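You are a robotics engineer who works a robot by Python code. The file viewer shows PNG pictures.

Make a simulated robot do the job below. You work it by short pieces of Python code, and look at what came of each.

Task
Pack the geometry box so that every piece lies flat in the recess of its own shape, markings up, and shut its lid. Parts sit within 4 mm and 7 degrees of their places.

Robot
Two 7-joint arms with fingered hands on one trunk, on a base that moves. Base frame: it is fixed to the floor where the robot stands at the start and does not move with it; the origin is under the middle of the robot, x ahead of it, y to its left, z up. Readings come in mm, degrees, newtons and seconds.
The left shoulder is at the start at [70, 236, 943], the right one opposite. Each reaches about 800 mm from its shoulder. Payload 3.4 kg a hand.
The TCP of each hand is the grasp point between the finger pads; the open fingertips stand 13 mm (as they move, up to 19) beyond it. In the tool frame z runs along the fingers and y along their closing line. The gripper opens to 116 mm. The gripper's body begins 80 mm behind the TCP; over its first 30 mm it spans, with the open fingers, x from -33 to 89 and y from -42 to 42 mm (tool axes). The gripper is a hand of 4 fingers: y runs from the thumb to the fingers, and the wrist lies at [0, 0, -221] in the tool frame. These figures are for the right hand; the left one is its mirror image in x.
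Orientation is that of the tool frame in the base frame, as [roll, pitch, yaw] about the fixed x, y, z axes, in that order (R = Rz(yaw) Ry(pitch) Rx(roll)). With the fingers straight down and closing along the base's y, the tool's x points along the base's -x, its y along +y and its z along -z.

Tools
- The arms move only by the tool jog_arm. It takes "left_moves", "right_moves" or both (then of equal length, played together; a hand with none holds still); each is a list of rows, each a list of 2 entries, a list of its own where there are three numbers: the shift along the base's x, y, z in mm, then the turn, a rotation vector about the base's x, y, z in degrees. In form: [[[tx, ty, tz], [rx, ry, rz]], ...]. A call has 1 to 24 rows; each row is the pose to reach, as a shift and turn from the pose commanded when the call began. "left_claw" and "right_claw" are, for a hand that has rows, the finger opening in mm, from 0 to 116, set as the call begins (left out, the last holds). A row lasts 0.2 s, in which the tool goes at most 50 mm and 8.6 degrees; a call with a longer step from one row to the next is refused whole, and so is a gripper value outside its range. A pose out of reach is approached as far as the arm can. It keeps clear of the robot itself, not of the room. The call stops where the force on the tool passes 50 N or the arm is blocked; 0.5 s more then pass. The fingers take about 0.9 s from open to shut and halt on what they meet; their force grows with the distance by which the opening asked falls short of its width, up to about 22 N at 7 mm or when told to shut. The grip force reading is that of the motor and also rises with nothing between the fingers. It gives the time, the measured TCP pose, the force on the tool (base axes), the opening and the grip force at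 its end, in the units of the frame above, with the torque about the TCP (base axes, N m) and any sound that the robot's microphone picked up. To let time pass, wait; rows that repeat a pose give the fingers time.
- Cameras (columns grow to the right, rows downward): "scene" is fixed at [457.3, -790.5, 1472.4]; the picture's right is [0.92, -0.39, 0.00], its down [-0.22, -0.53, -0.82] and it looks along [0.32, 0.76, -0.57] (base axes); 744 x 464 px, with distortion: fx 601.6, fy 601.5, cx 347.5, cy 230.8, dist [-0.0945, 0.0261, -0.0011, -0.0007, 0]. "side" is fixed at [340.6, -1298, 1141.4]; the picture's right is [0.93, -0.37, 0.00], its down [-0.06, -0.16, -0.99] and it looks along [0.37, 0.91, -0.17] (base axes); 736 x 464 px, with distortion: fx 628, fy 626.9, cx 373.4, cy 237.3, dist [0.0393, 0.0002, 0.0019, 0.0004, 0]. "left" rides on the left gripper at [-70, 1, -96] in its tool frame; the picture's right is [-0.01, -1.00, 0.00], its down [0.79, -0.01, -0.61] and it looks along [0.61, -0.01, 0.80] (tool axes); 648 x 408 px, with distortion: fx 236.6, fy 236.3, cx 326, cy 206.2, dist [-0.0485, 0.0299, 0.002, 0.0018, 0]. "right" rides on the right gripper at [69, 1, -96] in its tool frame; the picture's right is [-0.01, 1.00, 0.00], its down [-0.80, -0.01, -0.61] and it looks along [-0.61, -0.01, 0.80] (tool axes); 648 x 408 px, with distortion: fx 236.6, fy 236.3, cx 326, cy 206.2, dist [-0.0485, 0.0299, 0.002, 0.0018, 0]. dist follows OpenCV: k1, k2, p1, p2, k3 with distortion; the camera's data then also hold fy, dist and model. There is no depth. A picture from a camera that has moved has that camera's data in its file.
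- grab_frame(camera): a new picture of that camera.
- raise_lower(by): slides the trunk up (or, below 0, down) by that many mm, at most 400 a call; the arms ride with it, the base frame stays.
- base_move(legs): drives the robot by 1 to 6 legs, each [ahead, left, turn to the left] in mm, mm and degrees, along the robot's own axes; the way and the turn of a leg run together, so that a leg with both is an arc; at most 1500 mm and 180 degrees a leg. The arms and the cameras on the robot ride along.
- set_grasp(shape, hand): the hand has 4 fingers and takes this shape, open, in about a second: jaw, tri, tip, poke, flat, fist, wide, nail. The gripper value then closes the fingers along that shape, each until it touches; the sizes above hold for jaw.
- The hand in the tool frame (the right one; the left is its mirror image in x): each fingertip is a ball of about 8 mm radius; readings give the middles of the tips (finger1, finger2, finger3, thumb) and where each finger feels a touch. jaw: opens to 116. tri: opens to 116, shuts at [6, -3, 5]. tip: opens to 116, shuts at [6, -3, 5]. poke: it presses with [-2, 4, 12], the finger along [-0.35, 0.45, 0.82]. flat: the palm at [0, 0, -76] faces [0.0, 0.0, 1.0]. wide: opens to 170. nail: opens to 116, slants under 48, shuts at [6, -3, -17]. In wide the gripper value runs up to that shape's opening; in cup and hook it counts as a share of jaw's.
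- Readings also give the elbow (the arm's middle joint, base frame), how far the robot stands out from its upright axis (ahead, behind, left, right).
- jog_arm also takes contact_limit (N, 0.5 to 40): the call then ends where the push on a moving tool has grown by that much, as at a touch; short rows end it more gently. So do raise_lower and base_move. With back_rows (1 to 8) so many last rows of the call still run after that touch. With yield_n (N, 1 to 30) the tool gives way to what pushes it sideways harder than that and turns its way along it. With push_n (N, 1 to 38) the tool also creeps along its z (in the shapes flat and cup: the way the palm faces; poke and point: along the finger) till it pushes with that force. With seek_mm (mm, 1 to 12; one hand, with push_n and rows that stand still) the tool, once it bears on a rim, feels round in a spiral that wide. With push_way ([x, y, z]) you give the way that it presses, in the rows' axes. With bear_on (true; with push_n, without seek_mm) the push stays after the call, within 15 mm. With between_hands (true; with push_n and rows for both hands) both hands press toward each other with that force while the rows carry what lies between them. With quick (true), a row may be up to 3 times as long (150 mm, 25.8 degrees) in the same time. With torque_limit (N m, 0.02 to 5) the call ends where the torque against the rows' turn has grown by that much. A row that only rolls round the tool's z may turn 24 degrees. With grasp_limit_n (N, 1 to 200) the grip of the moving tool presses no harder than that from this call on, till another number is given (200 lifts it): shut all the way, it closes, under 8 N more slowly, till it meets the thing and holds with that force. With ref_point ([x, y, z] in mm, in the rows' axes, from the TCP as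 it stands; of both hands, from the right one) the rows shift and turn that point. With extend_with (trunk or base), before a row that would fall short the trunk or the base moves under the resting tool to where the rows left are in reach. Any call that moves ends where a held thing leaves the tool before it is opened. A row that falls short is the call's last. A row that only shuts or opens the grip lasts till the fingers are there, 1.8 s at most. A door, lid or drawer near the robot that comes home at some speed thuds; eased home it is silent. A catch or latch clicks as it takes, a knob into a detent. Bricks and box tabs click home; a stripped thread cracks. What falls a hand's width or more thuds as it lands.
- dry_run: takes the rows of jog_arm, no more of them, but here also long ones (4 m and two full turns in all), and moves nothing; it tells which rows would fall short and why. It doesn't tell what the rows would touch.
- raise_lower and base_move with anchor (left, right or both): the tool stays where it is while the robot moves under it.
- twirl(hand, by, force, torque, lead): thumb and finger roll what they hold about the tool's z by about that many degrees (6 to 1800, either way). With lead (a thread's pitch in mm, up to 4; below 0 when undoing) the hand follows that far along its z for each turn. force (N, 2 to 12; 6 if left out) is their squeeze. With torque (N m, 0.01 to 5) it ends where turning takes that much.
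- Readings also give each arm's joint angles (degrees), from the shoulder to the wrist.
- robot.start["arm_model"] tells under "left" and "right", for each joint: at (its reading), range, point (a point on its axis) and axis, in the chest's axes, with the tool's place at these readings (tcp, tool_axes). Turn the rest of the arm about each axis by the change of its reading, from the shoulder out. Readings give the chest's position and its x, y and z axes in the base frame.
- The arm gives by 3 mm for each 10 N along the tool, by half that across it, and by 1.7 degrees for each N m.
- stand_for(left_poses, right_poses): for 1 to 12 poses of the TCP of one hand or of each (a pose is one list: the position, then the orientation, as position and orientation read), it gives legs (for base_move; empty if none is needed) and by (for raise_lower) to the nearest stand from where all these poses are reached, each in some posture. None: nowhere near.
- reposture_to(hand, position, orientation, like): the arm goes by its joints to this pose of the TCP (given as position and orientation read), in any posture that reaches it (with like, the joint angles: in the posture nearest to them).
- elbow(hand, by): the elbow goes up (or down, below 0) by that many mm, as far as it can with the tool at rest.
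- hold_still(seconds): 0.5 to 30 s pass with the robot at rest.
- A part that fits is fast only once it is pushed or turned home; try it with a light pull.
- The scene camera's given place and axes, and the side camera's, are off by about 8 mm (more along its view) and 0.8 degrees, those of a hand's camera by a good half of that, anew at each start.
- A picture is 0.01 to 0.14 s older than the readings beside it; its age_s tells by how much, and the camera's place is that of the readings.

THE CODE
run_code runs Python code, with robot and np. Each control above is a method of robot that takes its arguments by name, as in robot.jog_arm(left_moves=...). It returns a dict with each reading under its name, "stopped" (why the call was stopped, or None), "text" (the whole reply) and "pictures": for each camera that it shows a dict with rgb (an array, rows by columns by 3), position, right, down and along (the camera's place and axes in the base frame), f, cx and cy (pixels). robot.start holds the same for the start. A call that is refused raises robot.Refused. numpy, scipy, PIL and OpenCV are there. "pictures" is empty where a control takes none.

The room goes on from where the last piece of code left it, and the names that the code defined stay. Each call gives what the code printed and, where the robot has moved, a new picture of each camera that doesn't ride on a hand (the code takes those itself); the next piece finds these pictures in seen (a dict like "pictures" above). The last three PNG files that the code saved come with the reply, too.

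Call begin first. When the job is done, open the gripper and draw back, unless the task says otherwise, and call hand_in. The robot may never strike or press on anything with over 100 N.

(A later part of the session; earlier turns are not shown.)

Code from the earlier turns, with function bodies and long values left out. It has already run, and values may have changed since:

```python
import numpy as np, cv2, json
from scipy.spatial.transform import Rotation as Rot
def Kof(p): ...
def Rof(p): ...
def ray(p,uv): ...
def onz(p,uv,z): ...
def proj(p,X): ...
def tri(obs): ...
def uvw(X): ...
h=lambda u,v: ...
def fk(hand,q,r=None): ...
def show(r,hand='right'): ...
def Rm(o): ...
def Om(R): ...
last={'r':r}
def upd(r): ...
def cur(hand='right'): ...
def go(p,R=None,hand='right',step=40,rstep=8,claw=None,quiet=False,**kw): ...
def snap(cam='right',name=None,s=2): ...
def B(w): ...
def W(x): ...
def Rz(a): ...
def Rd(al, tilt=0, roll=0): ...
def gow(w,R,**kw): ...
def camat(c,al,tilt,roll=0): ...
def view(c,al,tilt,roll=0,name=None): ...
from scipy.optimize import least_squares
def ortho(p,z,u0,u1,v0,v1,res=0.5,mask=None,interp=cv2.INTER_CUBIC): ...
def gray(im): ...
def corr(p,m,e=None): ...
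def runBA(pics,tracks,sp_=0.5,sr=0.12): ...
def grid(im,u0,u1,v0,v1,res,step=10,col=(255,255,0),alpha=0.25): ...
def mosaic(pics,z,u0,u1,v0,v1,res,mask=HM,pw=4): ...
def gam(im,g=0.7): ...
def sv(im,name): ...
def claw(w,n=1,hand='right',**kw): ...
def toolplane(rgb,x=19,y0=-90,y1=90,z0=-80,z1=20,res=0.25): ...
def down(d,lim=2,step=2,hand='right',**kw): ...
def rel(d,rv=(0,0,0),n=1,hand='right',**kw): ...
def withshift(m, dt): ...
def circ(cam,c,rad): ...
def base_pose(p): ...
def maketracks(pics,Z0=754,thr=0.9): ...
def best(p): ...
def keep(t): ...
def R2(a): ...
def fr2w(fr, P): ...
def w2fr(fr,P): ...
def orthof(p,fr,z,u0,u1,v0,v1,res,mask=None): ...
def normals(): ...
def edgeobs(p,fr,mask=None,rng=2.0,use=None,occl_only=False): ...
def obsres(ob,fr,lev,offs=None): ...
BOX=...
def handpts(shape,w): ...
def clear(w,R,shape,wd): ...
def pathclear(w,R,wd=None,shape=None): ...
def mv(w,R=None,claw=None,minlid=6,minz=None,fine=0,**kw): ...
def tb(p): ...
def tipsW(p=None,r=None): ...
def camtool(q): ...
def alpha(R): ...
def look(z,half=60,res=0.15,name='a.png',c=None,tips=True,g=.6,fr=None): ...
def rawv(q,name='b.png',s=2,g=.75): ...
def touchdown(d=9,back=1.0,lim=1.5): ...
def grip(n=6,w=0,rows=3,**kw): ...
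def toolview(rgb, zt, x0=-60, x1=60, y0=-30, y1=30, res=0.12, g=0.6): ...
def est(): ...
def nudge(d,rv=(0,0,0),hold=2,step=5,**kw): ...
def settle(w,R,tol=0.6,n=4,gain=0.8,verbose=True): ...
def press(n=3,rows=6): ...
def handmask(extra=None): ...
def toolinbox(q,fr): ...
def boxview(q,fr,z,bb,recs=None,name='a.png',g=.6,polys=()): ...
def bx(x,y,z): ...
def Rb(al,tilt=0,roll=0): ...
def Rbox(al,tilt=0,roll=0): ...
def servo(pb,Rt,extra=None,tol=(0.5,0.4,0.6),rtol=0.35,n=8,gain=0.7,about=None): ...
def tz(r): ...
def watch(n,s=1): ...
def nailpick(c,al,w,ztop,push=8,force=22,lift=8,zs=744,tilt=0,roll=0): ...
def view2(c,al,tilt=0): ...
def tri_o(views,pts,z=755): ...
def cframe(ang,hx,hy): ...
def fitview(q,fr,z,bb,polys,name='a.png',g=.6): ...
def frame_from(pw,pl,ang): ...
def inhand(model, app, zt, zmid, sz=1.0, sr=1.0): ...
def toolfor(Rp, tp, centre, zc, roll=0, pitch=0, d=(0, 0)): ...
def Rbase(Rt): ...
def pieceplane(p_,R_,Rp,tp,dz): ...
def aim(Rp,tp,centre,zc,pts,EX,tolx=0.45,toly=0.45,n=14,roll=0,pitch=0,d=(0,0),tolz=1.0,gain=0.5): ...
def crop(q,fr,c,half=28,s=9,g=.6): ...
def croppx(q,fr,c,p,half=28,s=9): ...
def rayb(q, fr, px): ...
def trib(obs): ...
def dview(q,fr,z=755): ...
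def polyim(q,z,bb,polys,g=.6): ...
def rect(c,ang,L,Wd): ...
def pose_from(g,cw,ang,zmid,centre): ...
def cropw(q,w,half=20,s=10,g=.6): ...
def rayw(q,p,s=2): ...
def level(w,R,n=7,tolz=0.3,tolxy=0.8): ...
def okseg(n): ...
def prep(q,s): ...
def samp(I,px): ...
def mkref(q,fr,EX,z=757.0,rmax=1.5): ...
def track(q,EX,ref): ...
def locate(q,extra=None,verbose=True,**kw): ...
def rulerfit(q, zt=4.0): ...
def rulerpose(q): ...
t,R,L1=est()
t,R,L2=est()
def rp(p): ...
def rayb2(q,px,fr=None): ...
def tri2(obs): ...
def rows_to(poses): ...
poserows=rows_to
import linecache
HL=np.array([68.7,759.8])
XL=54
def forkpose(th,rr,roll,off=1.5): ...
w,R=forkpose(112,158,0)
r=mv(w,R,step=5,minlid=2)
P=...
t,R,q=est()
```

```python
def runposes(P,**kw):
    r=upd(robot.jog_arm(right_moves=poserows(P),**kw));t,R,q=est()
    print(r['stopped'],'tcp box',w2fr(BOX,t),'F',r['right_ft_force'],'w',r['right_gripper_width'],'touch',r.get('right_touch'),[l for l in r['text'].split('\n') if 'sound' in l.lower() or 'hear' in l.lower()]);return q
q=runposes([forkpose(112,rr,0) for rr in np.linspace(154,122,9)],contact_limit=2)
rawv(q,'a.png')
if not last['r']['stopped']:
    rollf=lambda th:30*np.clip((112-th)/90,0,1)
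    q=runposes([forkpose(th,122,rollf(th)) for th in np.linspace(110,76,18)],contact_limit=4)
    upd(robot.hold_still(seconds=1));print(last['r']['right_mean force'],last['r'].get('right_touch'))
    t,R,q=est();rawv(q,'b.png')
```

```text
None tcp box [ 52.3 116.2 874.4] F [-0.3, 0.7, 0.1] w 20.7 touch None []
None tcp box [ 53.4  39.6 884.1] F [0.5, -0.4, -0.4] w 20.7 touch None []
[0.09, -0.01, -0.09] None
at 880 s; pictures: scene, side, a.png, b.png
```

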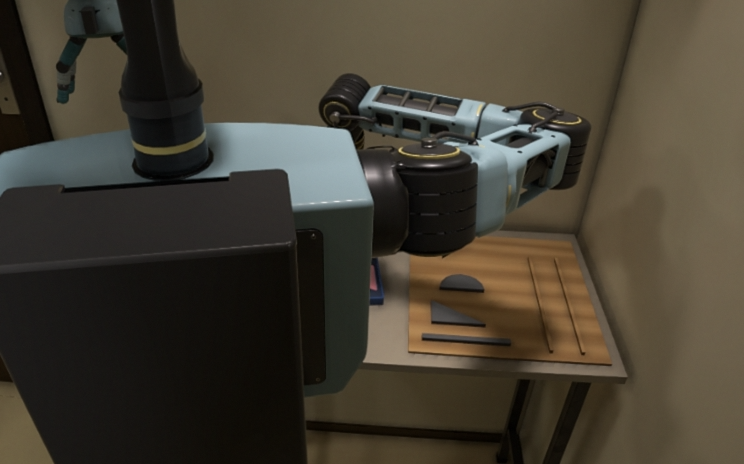

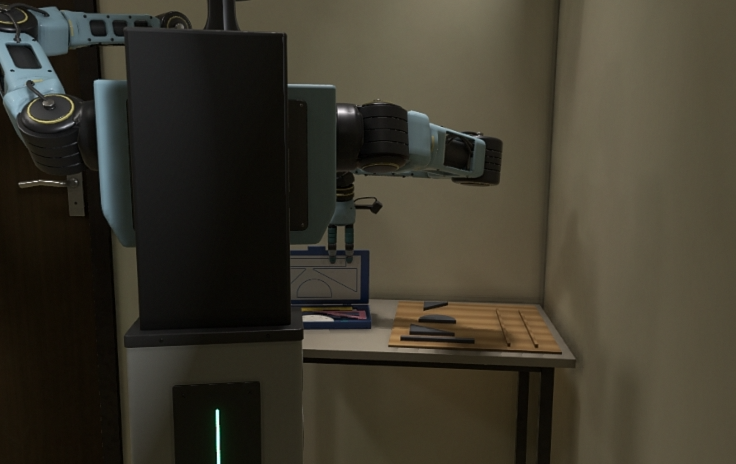

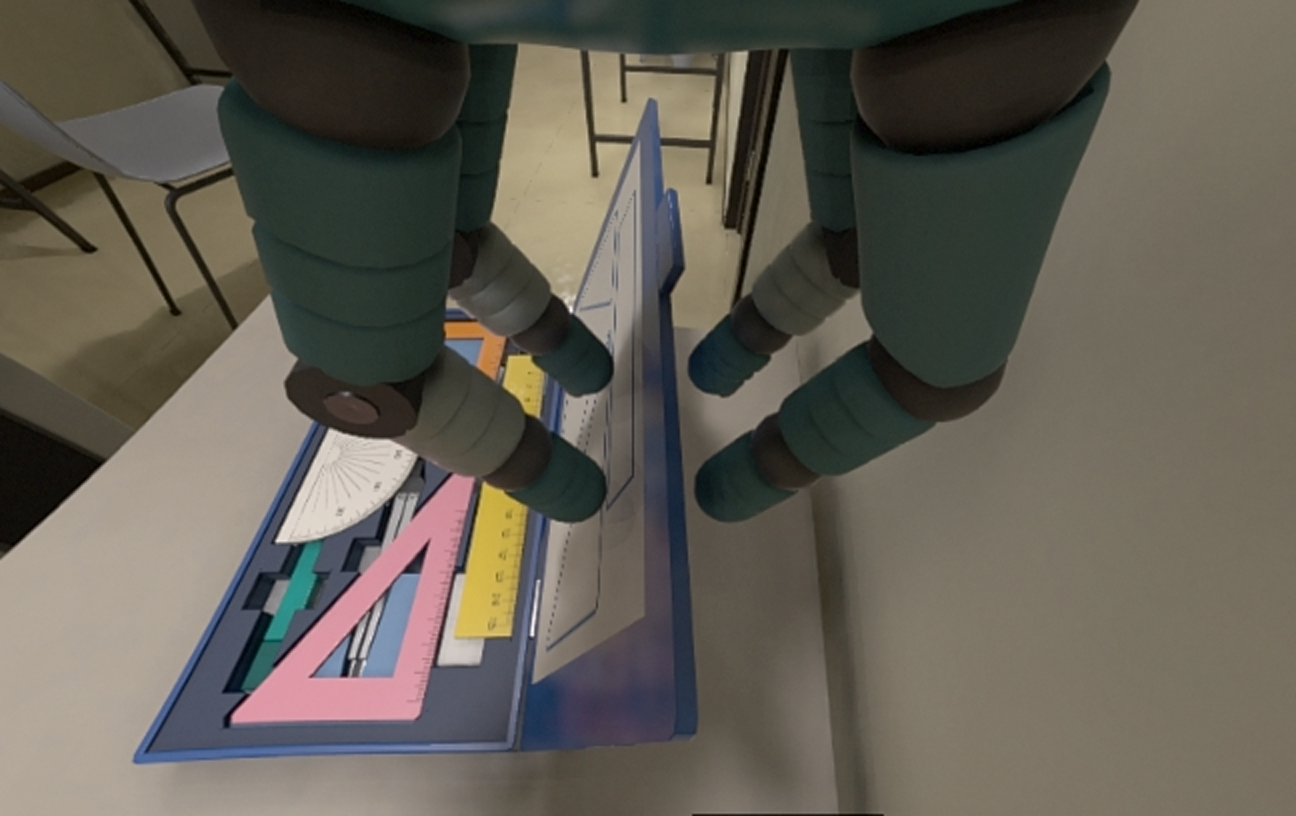

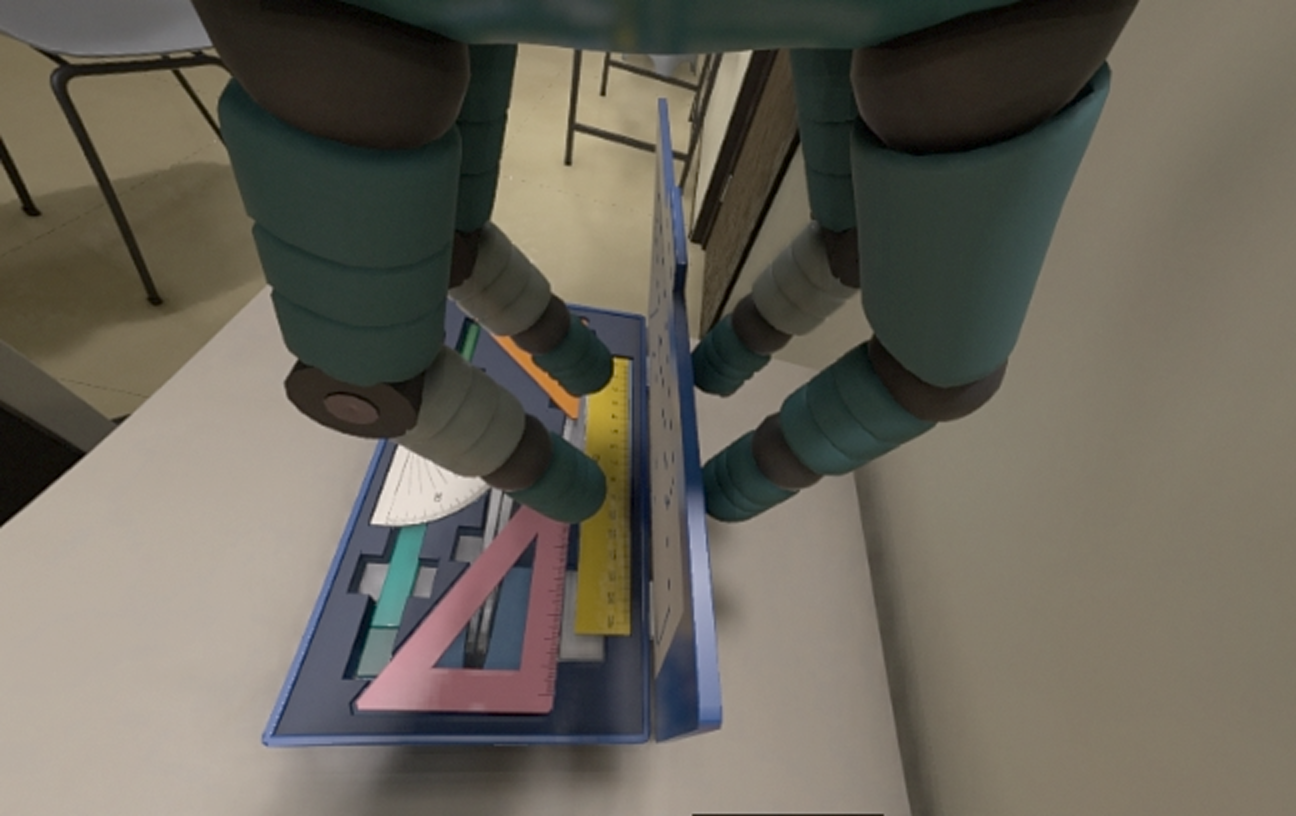

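```python
q=runposes([forkpose(th,122,rollf(th)) for th in np.linspace(74,50,13)],contact_limit=4)
upd(robot.hold_still(seconds=1));print(last['r']['right_mean force'],last['r'].get('right_touch'))
t,R,q=est();rawv(q,'a.png')
if not last['r']['stopped']:
    q=runposes([forkpose(th,122,rollf(th)) for th in np.linspace(48,25,13)],contact_limit=4)
    upd(robot.hold_still(seconds=1));print(last['r']['right_mean force'],last['r'].get('right_touch'),last['r']['right_joint angles'])
    t,R,q=est();rawv(q,'b.png')
```

```text
None tcp box [ 55.2  -9.8 858.6] F [0.3, 0.3, 0.4] w 20.7 touch None []
[-0.05, -0.22, -0.22] None
None tcp box [ 51.7 -41.8 817. ] F [0.1, 0.5, -0.6] w 20.7 touch None []
[-0.02, -0.18, -0.46] None [60.6, 65.6, -93.3, 140.0, -150.8, 78.5, 88.5]
at 888 s; pictures: scene, side, a.png, b.png
```

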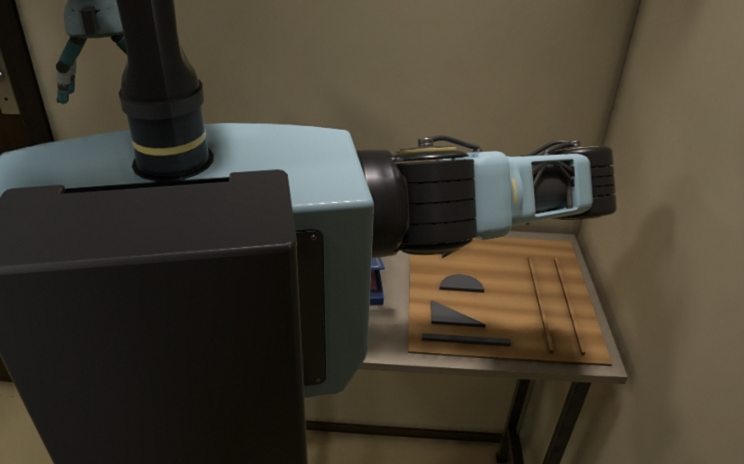

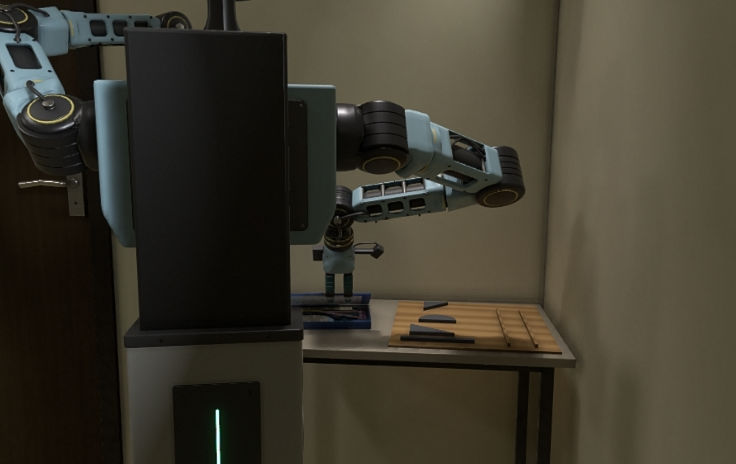

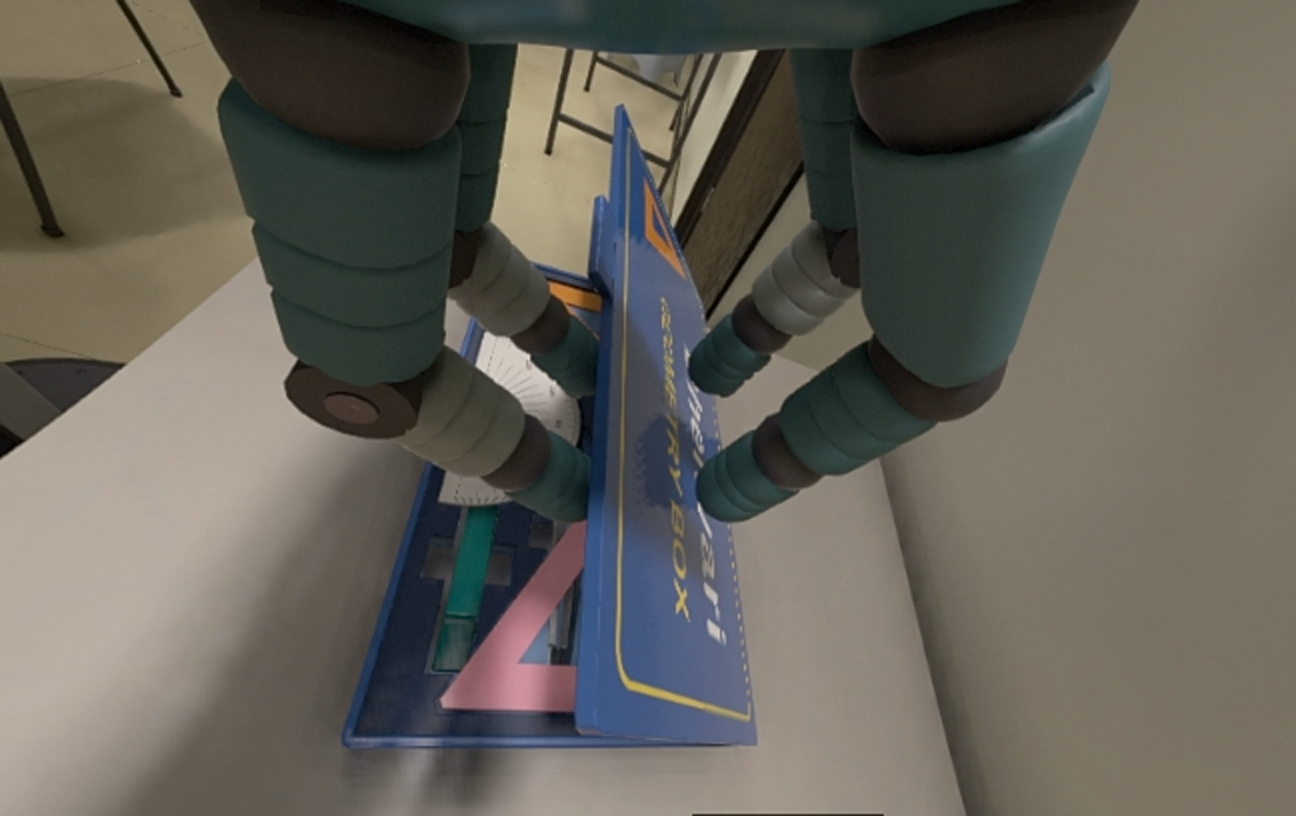

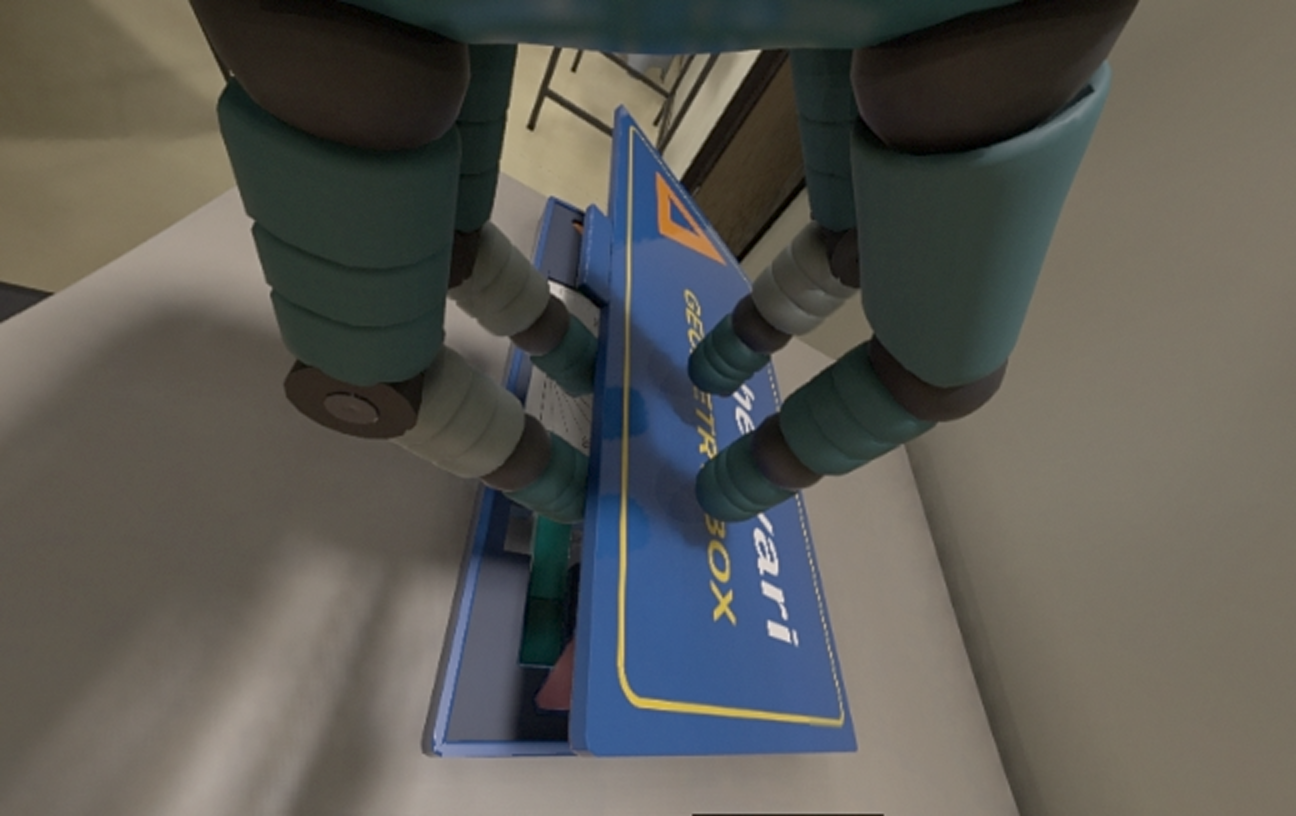

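```python
from PIL import Image
pr=robot.grab_frame(camera='right')['pictures']['right']
ps=robot.grab_frame(camera='scene')['pictures']['scene']
pd=robot.grab_frame(camera='side')['pictures']['side']
pl=robot.grab_frame(camera='left')['pictures']['left']
Image.fromarray(pr['rgb']).resize((1296,816),Image.LANCZOS).save('a.png')
Image.fromarray(pl['rgb']).resize((1296,816),Image.LANCZOS).save('b.png')
im=Image.new('RGB',(744,928));im.paste(Image.fromarray(ps['rgb']),(0,0));im.paste(Image.fromarray(pd['rgb']),(0,464));im.save('c.png')
```

```text
at 888 s; pictures: a.png, b.png, c.png
```

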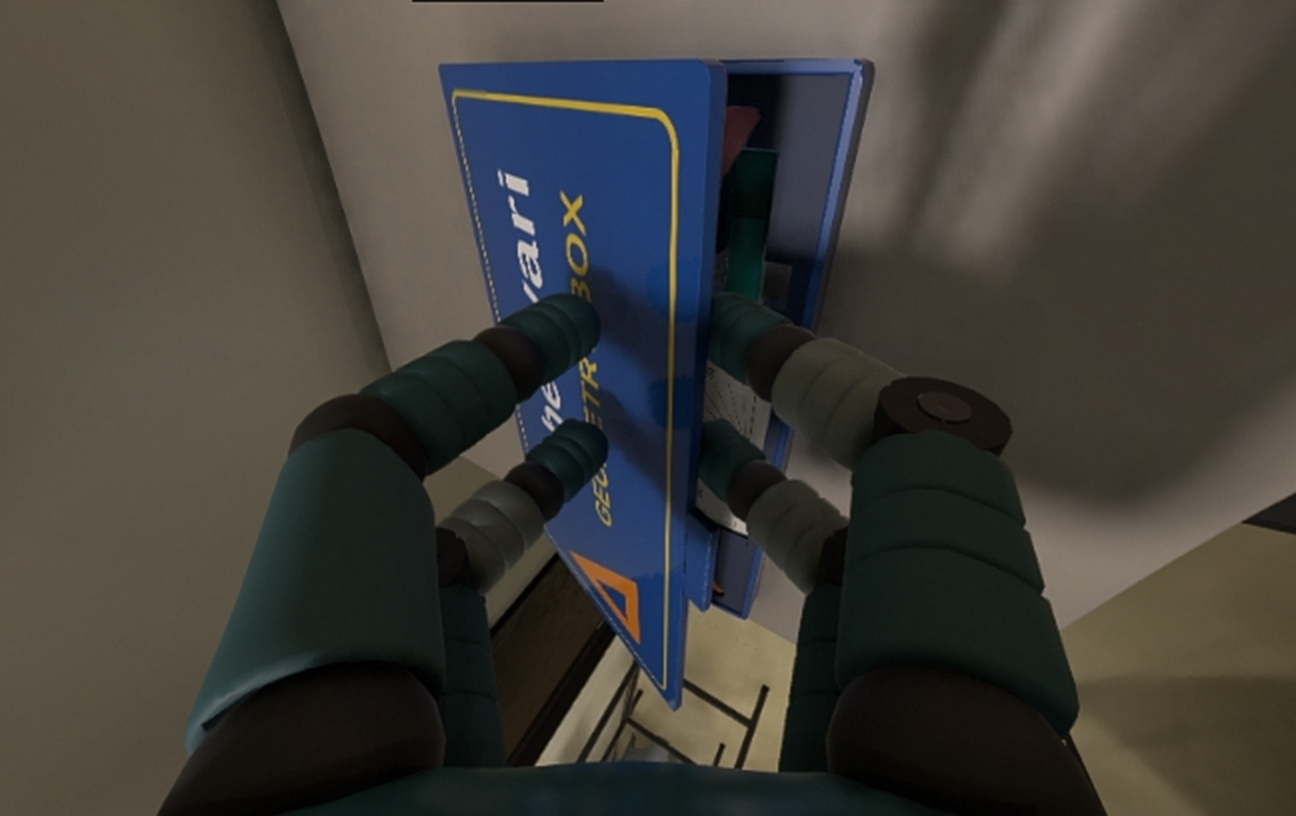

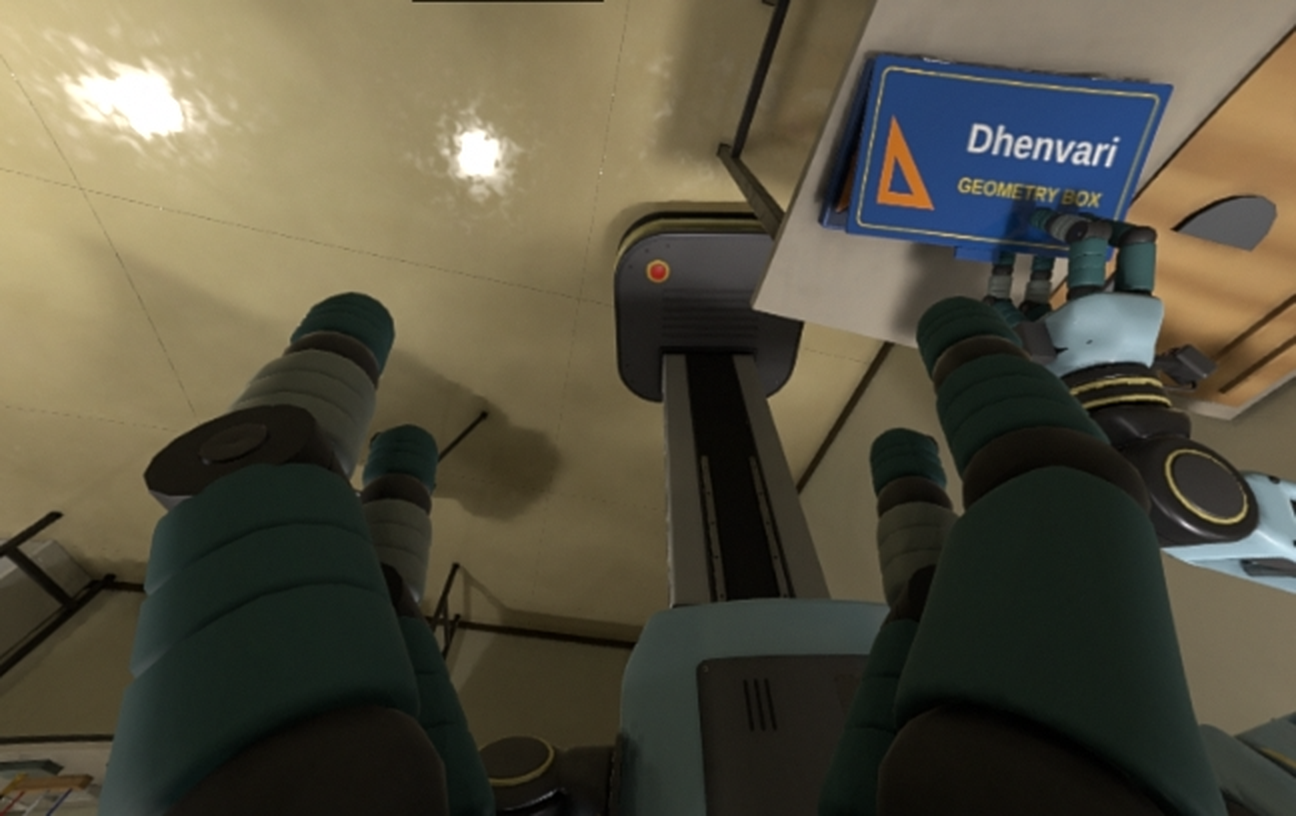

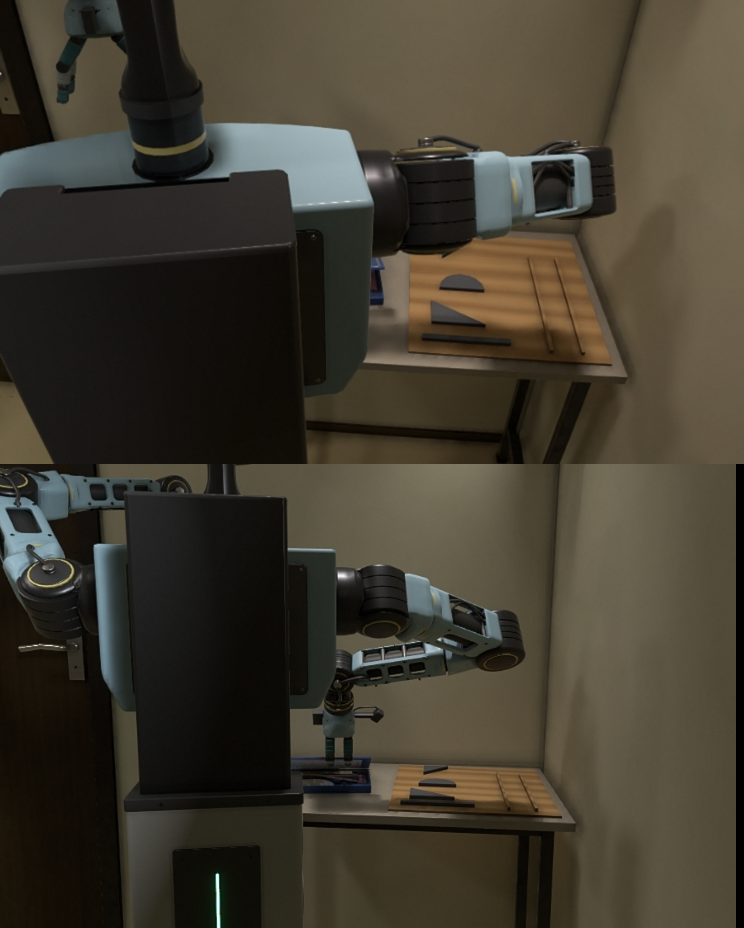

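```python
def fb(y,z,g,roll=30,x=54):
    f=np.radians(roll);T=np.array([y,z])+(g/2+8)*np.array([np.cos(f),np.sin(f)])-4.7*np.array([np.sin(f),-np.cos(f)])
    return fr2w(BOX,np.array([x,T[0],T[1]])),Rb(90,0,roll)
def fba(a,r,g,roll=30):
    a=np.radians(a);return fb(HL[0]-r*np.cos(a),HL[1]+r*np.sin(a),g,roll)
def tipsbox():
    r=last['r'];p,R=cur();return np.array([w2fr(BOX,W(p+R@np.array(t))) for t in r['right_fingertips']])
print(tipsbox())
P=[fba(19.2,131.3,24,29.3),fba(19,131,28,29.7),fba(18.5,130.5,32,30),fba(18.5,130.5,32,30)]
q=runposes(P,contact_limit=4);print(tipsbox())
r=claw(32,2);print(r['right_gripper_width'],r['right_ft_force']);print(tipsbox())
P=[fba(a,130.5,32) for a in (17,15.5,14,12.5,11,10,10,10)]
q=runposes(P,contact_limit=4);print(tipsbox(),last['r'].get('right_mean force'),last['r']['right_joint angles'])
Image.fromarray(q['rgb']).resize((1296,816),Image.LANCZOS).save('a.png')
```

```text
[[ 71.8 -55.8 804.2]
 [ 33.3 -56.1 803.7]
 [ 32.9 -24.  821.4]
 [ 70.8 -24.4 822.1]]
None tcp box [ 53.5 -35.5 816.7] F [-0.1, -0.6, -0.6] w 20.8 touch None []
[[ 73.  -49.2 803.7]
 [ 34.5 -49.5 803.4]
 [ 34.2 -17.6 821.5]
 [ 72.1 -18.1 822. ]]
32.4 [0.0, 0.9, 0.3]
[[ 72.3 -54.8 801.4]
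 [ 34.1 -54.7 800.1]
 [ 34.2 -12.3 825.3]
 [ 72.8 -13.  825.1]]
None tcp box [ 54.5 -41.6 798.7] F [0.3, -0.4, -0.2] w 32.5 touch None []
[[ 74.1 -61.2 783.4]
 [ 35.9 -61.  782.1]
 [ 36.  -18.7 807.3]
 [ 74.6 -19.4 807.1]] [-0.14, -0.13, -0.6] [58.1, 65.5, -94.6, 138.3, -155.2, 76.1, 89.5]
at 892 s; pictures: scene, side, a.png
```

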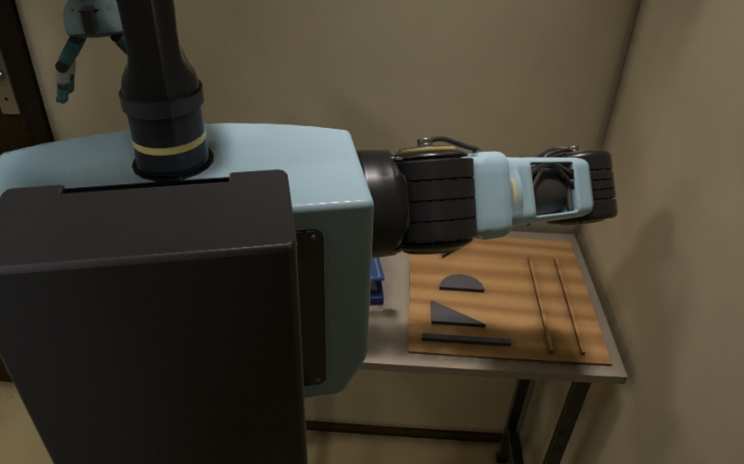

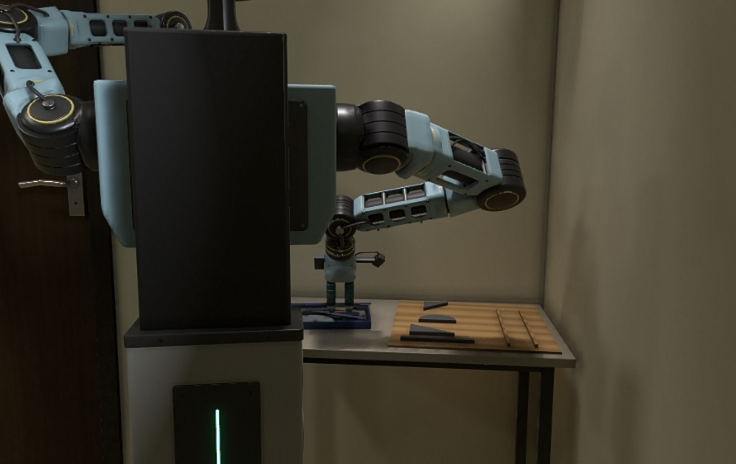

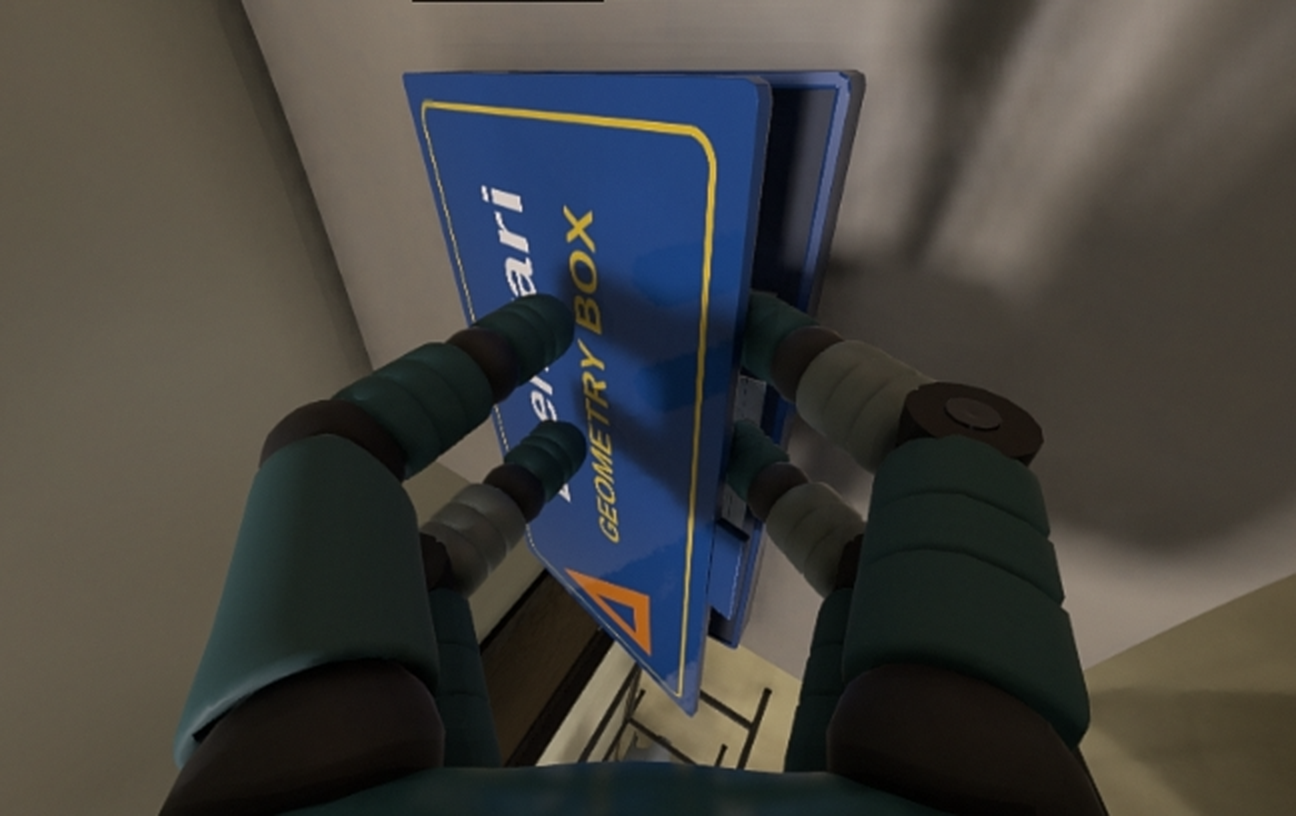

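```python
pts=[(-61.3,780),(-61.8,777),(-62.4,774.5),(-63,772.5),(-63.5,771.8),(-63.5,771.8),(-63.5,771.8)]
q=runposes([fb(y,z,32,30,53.5) for y,z in pts],contact_limit=2.5);print(tipsbox(),last['r'].get('right_mean force'),last['r']['right_joint angles'])
Image.fromarray(q['rgb']).resize((1296,816),Image.LANCZOS).save('a.png')
```

```text
None tcp box [ 53.3 -44.5 788.7] F [0.1, 0.5, -1.0] w 32.5 touch None []
[[ 72.7 -63.1 772.7]
 [ 33.9 -63.4 772. ]
 [ 33.7 -21.2 797.5]
 [ 72.3 -21.9 797.6]] [0.07, 0.01, -0.43] [56.5, 64.2, -95.6, 137.4, -158.2, 76.4, 90.7]
at 894 s; pictures: scene, side, a.png
```

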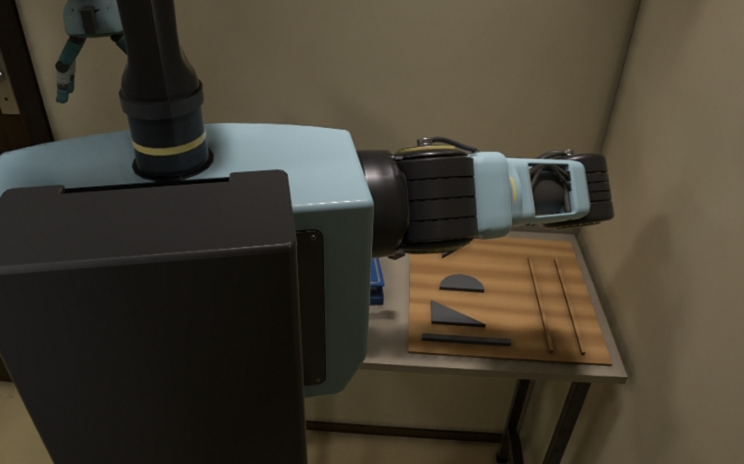

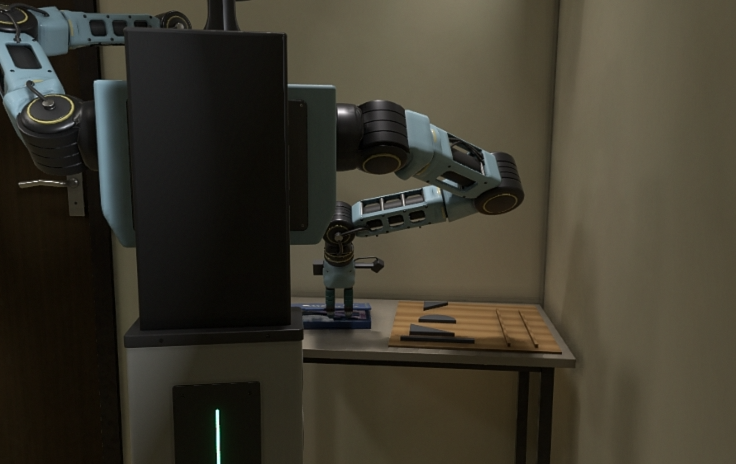

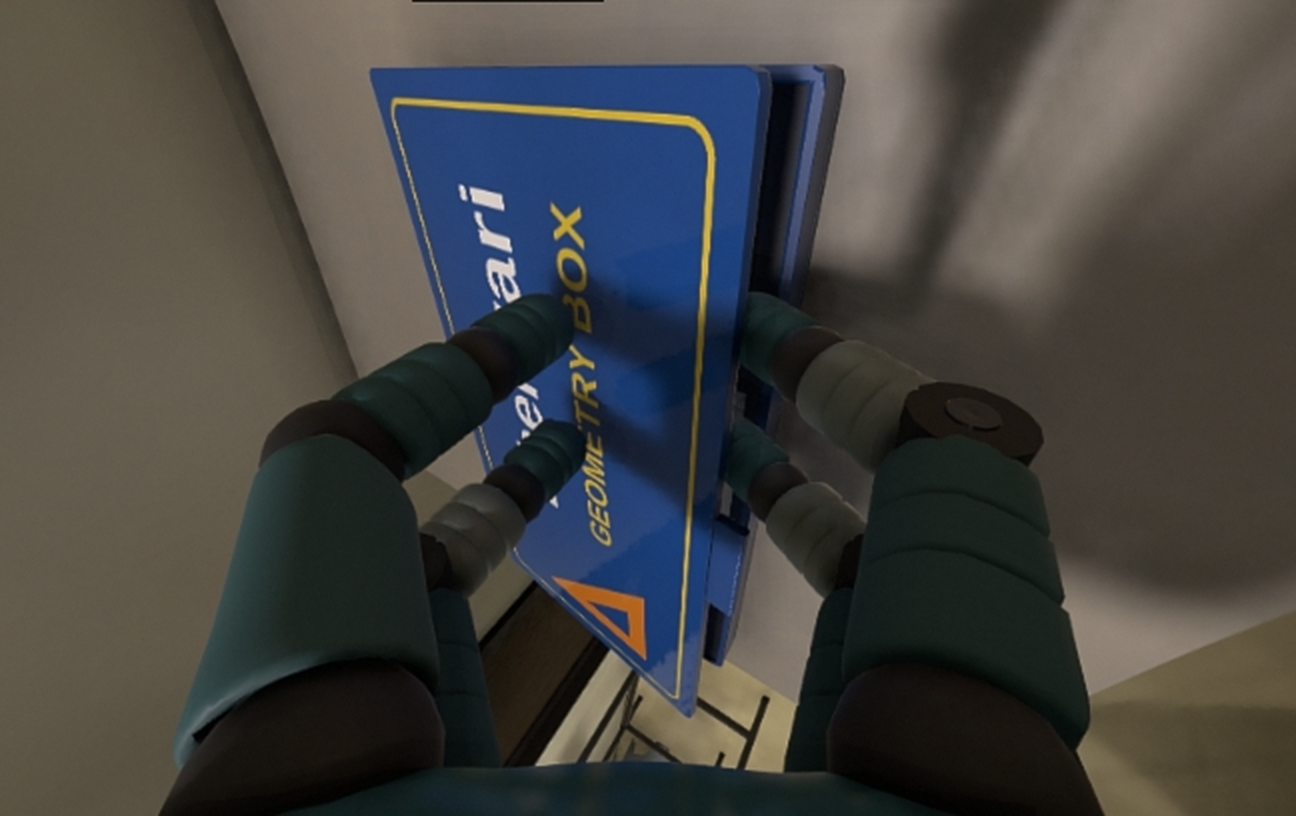

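```python
pts=[(-64.5,771.2),(-65.5,771),(-66.5,771),(-67.5,770.9),(-68.5,770.8),(-69.5,770.6),(-70.5,770.3),(-71.5,770),(-72.3,769.5),(-73.1,769),(-73.9,768.4),(-74.6,767.8),(-75.3,767.1),(-76,766.3),(-76.6,765.4),(-77.2,764.5),(-77.7,763.6),(-78.3,762.8),(-79,762.3),(-80,762),(-81,762),(-81,762),(-81,762)]
q=runposes([fb(y,z,32,30,53.5) for y,z in pts],contact_limit=3);print(tipsbox(),last['r'].get('right_mean force'),last['r']['right_joint angles'])
print(last['r']['text'][:400])
Image.fromarray(q['rgb']).resize((1296,816),Image.LANCZOS).save('a.png')
```

```text
None tcp box [ 53.  -62.5 778.4] F [-0.2, 1.1, 0.1] w 32.5 touch None ['heard: click']
[[ 72.9 -81.  763.2]
 [ 33.8 -80.8 762.1]
 [ 33.6 -38.3 787.1]
 [ 72.2 -39.  787.1]] [0.24, 0.08, 0.11] [54.0, 64.4, -97.0, 138.5, -161.5, 76.8, 92.5]
time: 898.5
left_position: [462.7, 92.1, 1135.5]
left_orientation: [180.0, -0.1, -104.2]
left_ft_force: [-0.4, 0.9, 0.3]
left_mean force: [-0.2, 0.4, -0.3]
left_ft_torque: [0.01, 0.02, 0.02]
left_gripper_width: 115.9
left_gripper_force: 0.0
left_shape: jaw
left_fingertips: [[-19.2, 66.2, 4.7], [19.4, 66.5, 4.3], [18.3, -65.0, 5.3], [-19.2, -65.8, 5.5]]
left_joint angles: [133.1, 34.3, -107.3, 92.4
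at 899 s; pictures: scene, side, a.png
```

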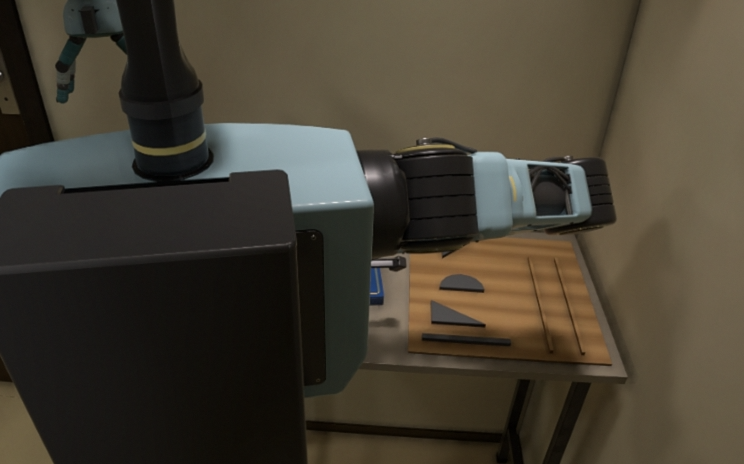

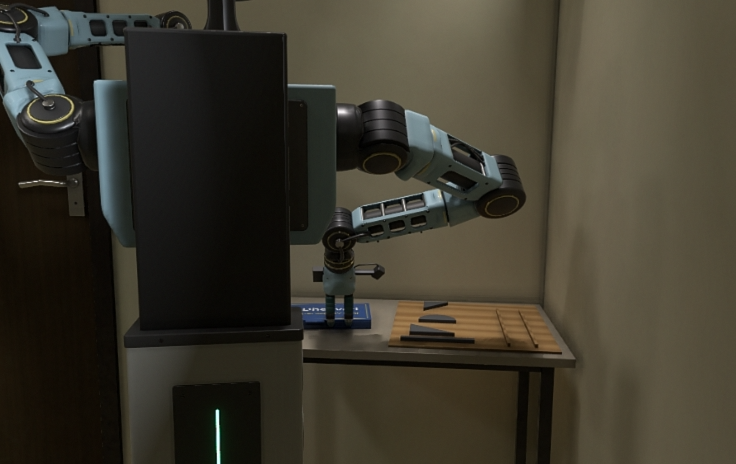

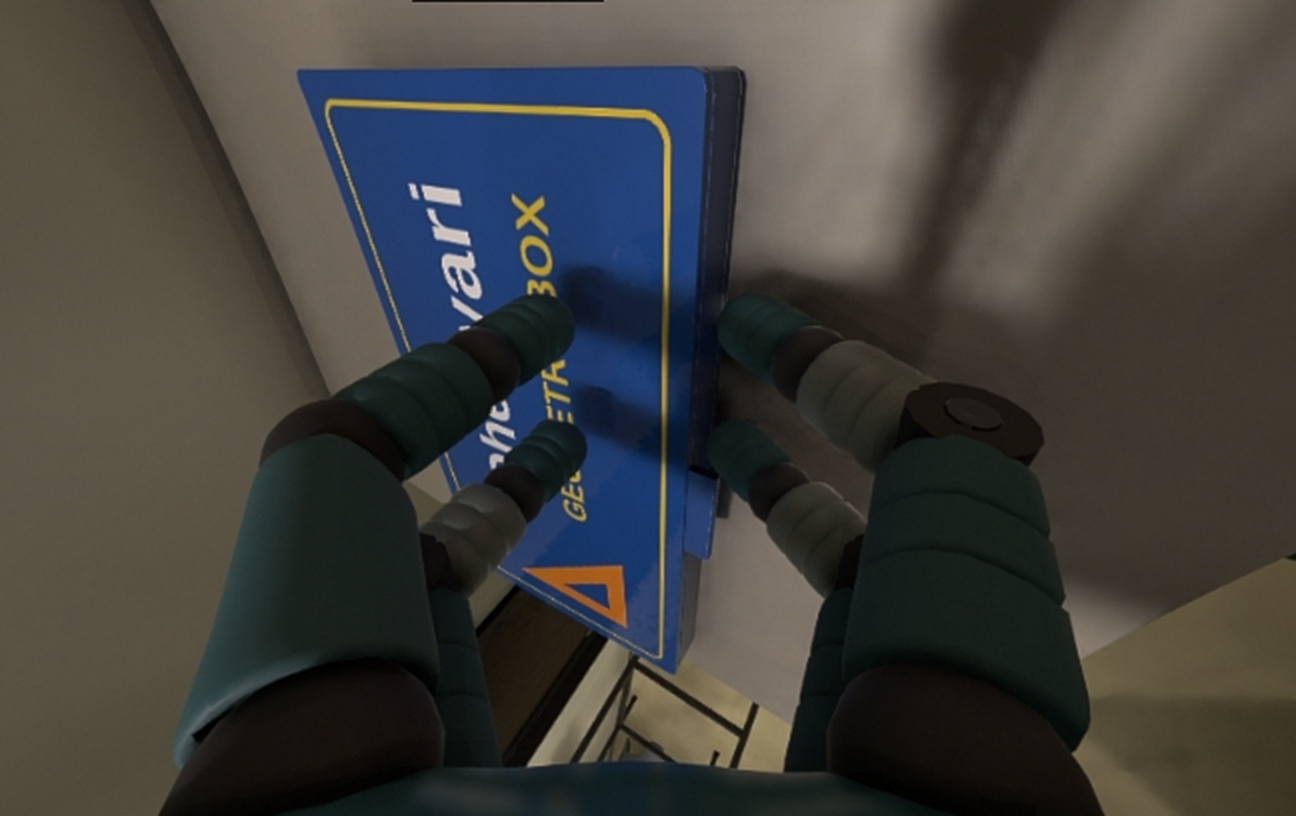

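```python
a=q['rgb'][20:130,320:400]
b=q['rgb'][215:345,315:395]
im=np.hstack([cv2.resize(gam(a,.6),(640,880),interpolation=cv2.INTER_CUBIC),cv2.resize(gam(b,.6),(542,880),interpolation=cv2.INTER_CUBIC)]);sv(im,'a.png')
P=[fb(-83,764,32,30,54),fb(-85,772,32,30,54),fb(-85,785,32,30,54),fb(-85,800,32,30,54),fb(-85,800,32,30,54)]
q=runposes(P);print(tipsbox(),last['r']['right_joint angles'])
Image.fromarray(q['rgb']).resize((1296,816),Image.LANCZOS).save('b.png')
pl=robot.grab_frame(camera='left')['pictures']['left']
sv(cv2.resize(gam(pl['rgb'][10:170,370:610],.75),None,fx=5,fy=5,interpolation=cv2.INTER_CUBIC),'c.png')
```

```text
None tcp box [ 52.1 -66.2 812.8] F [0.1, -0.4, -0.1] w 32.5 touch None []
[[ 71.2 -85.4 796.9]
 [ 32.1 -84.8 796.1]
 [ 32.6 -42.5 821.4]
 [ 71.2 -43.5 821.1]] [56.2, 67.0, -93.8, 144.1, -157.1, 80.3, 91.7]
at 900 s; pictures: scene, side, a.png, b.png, c.png
```

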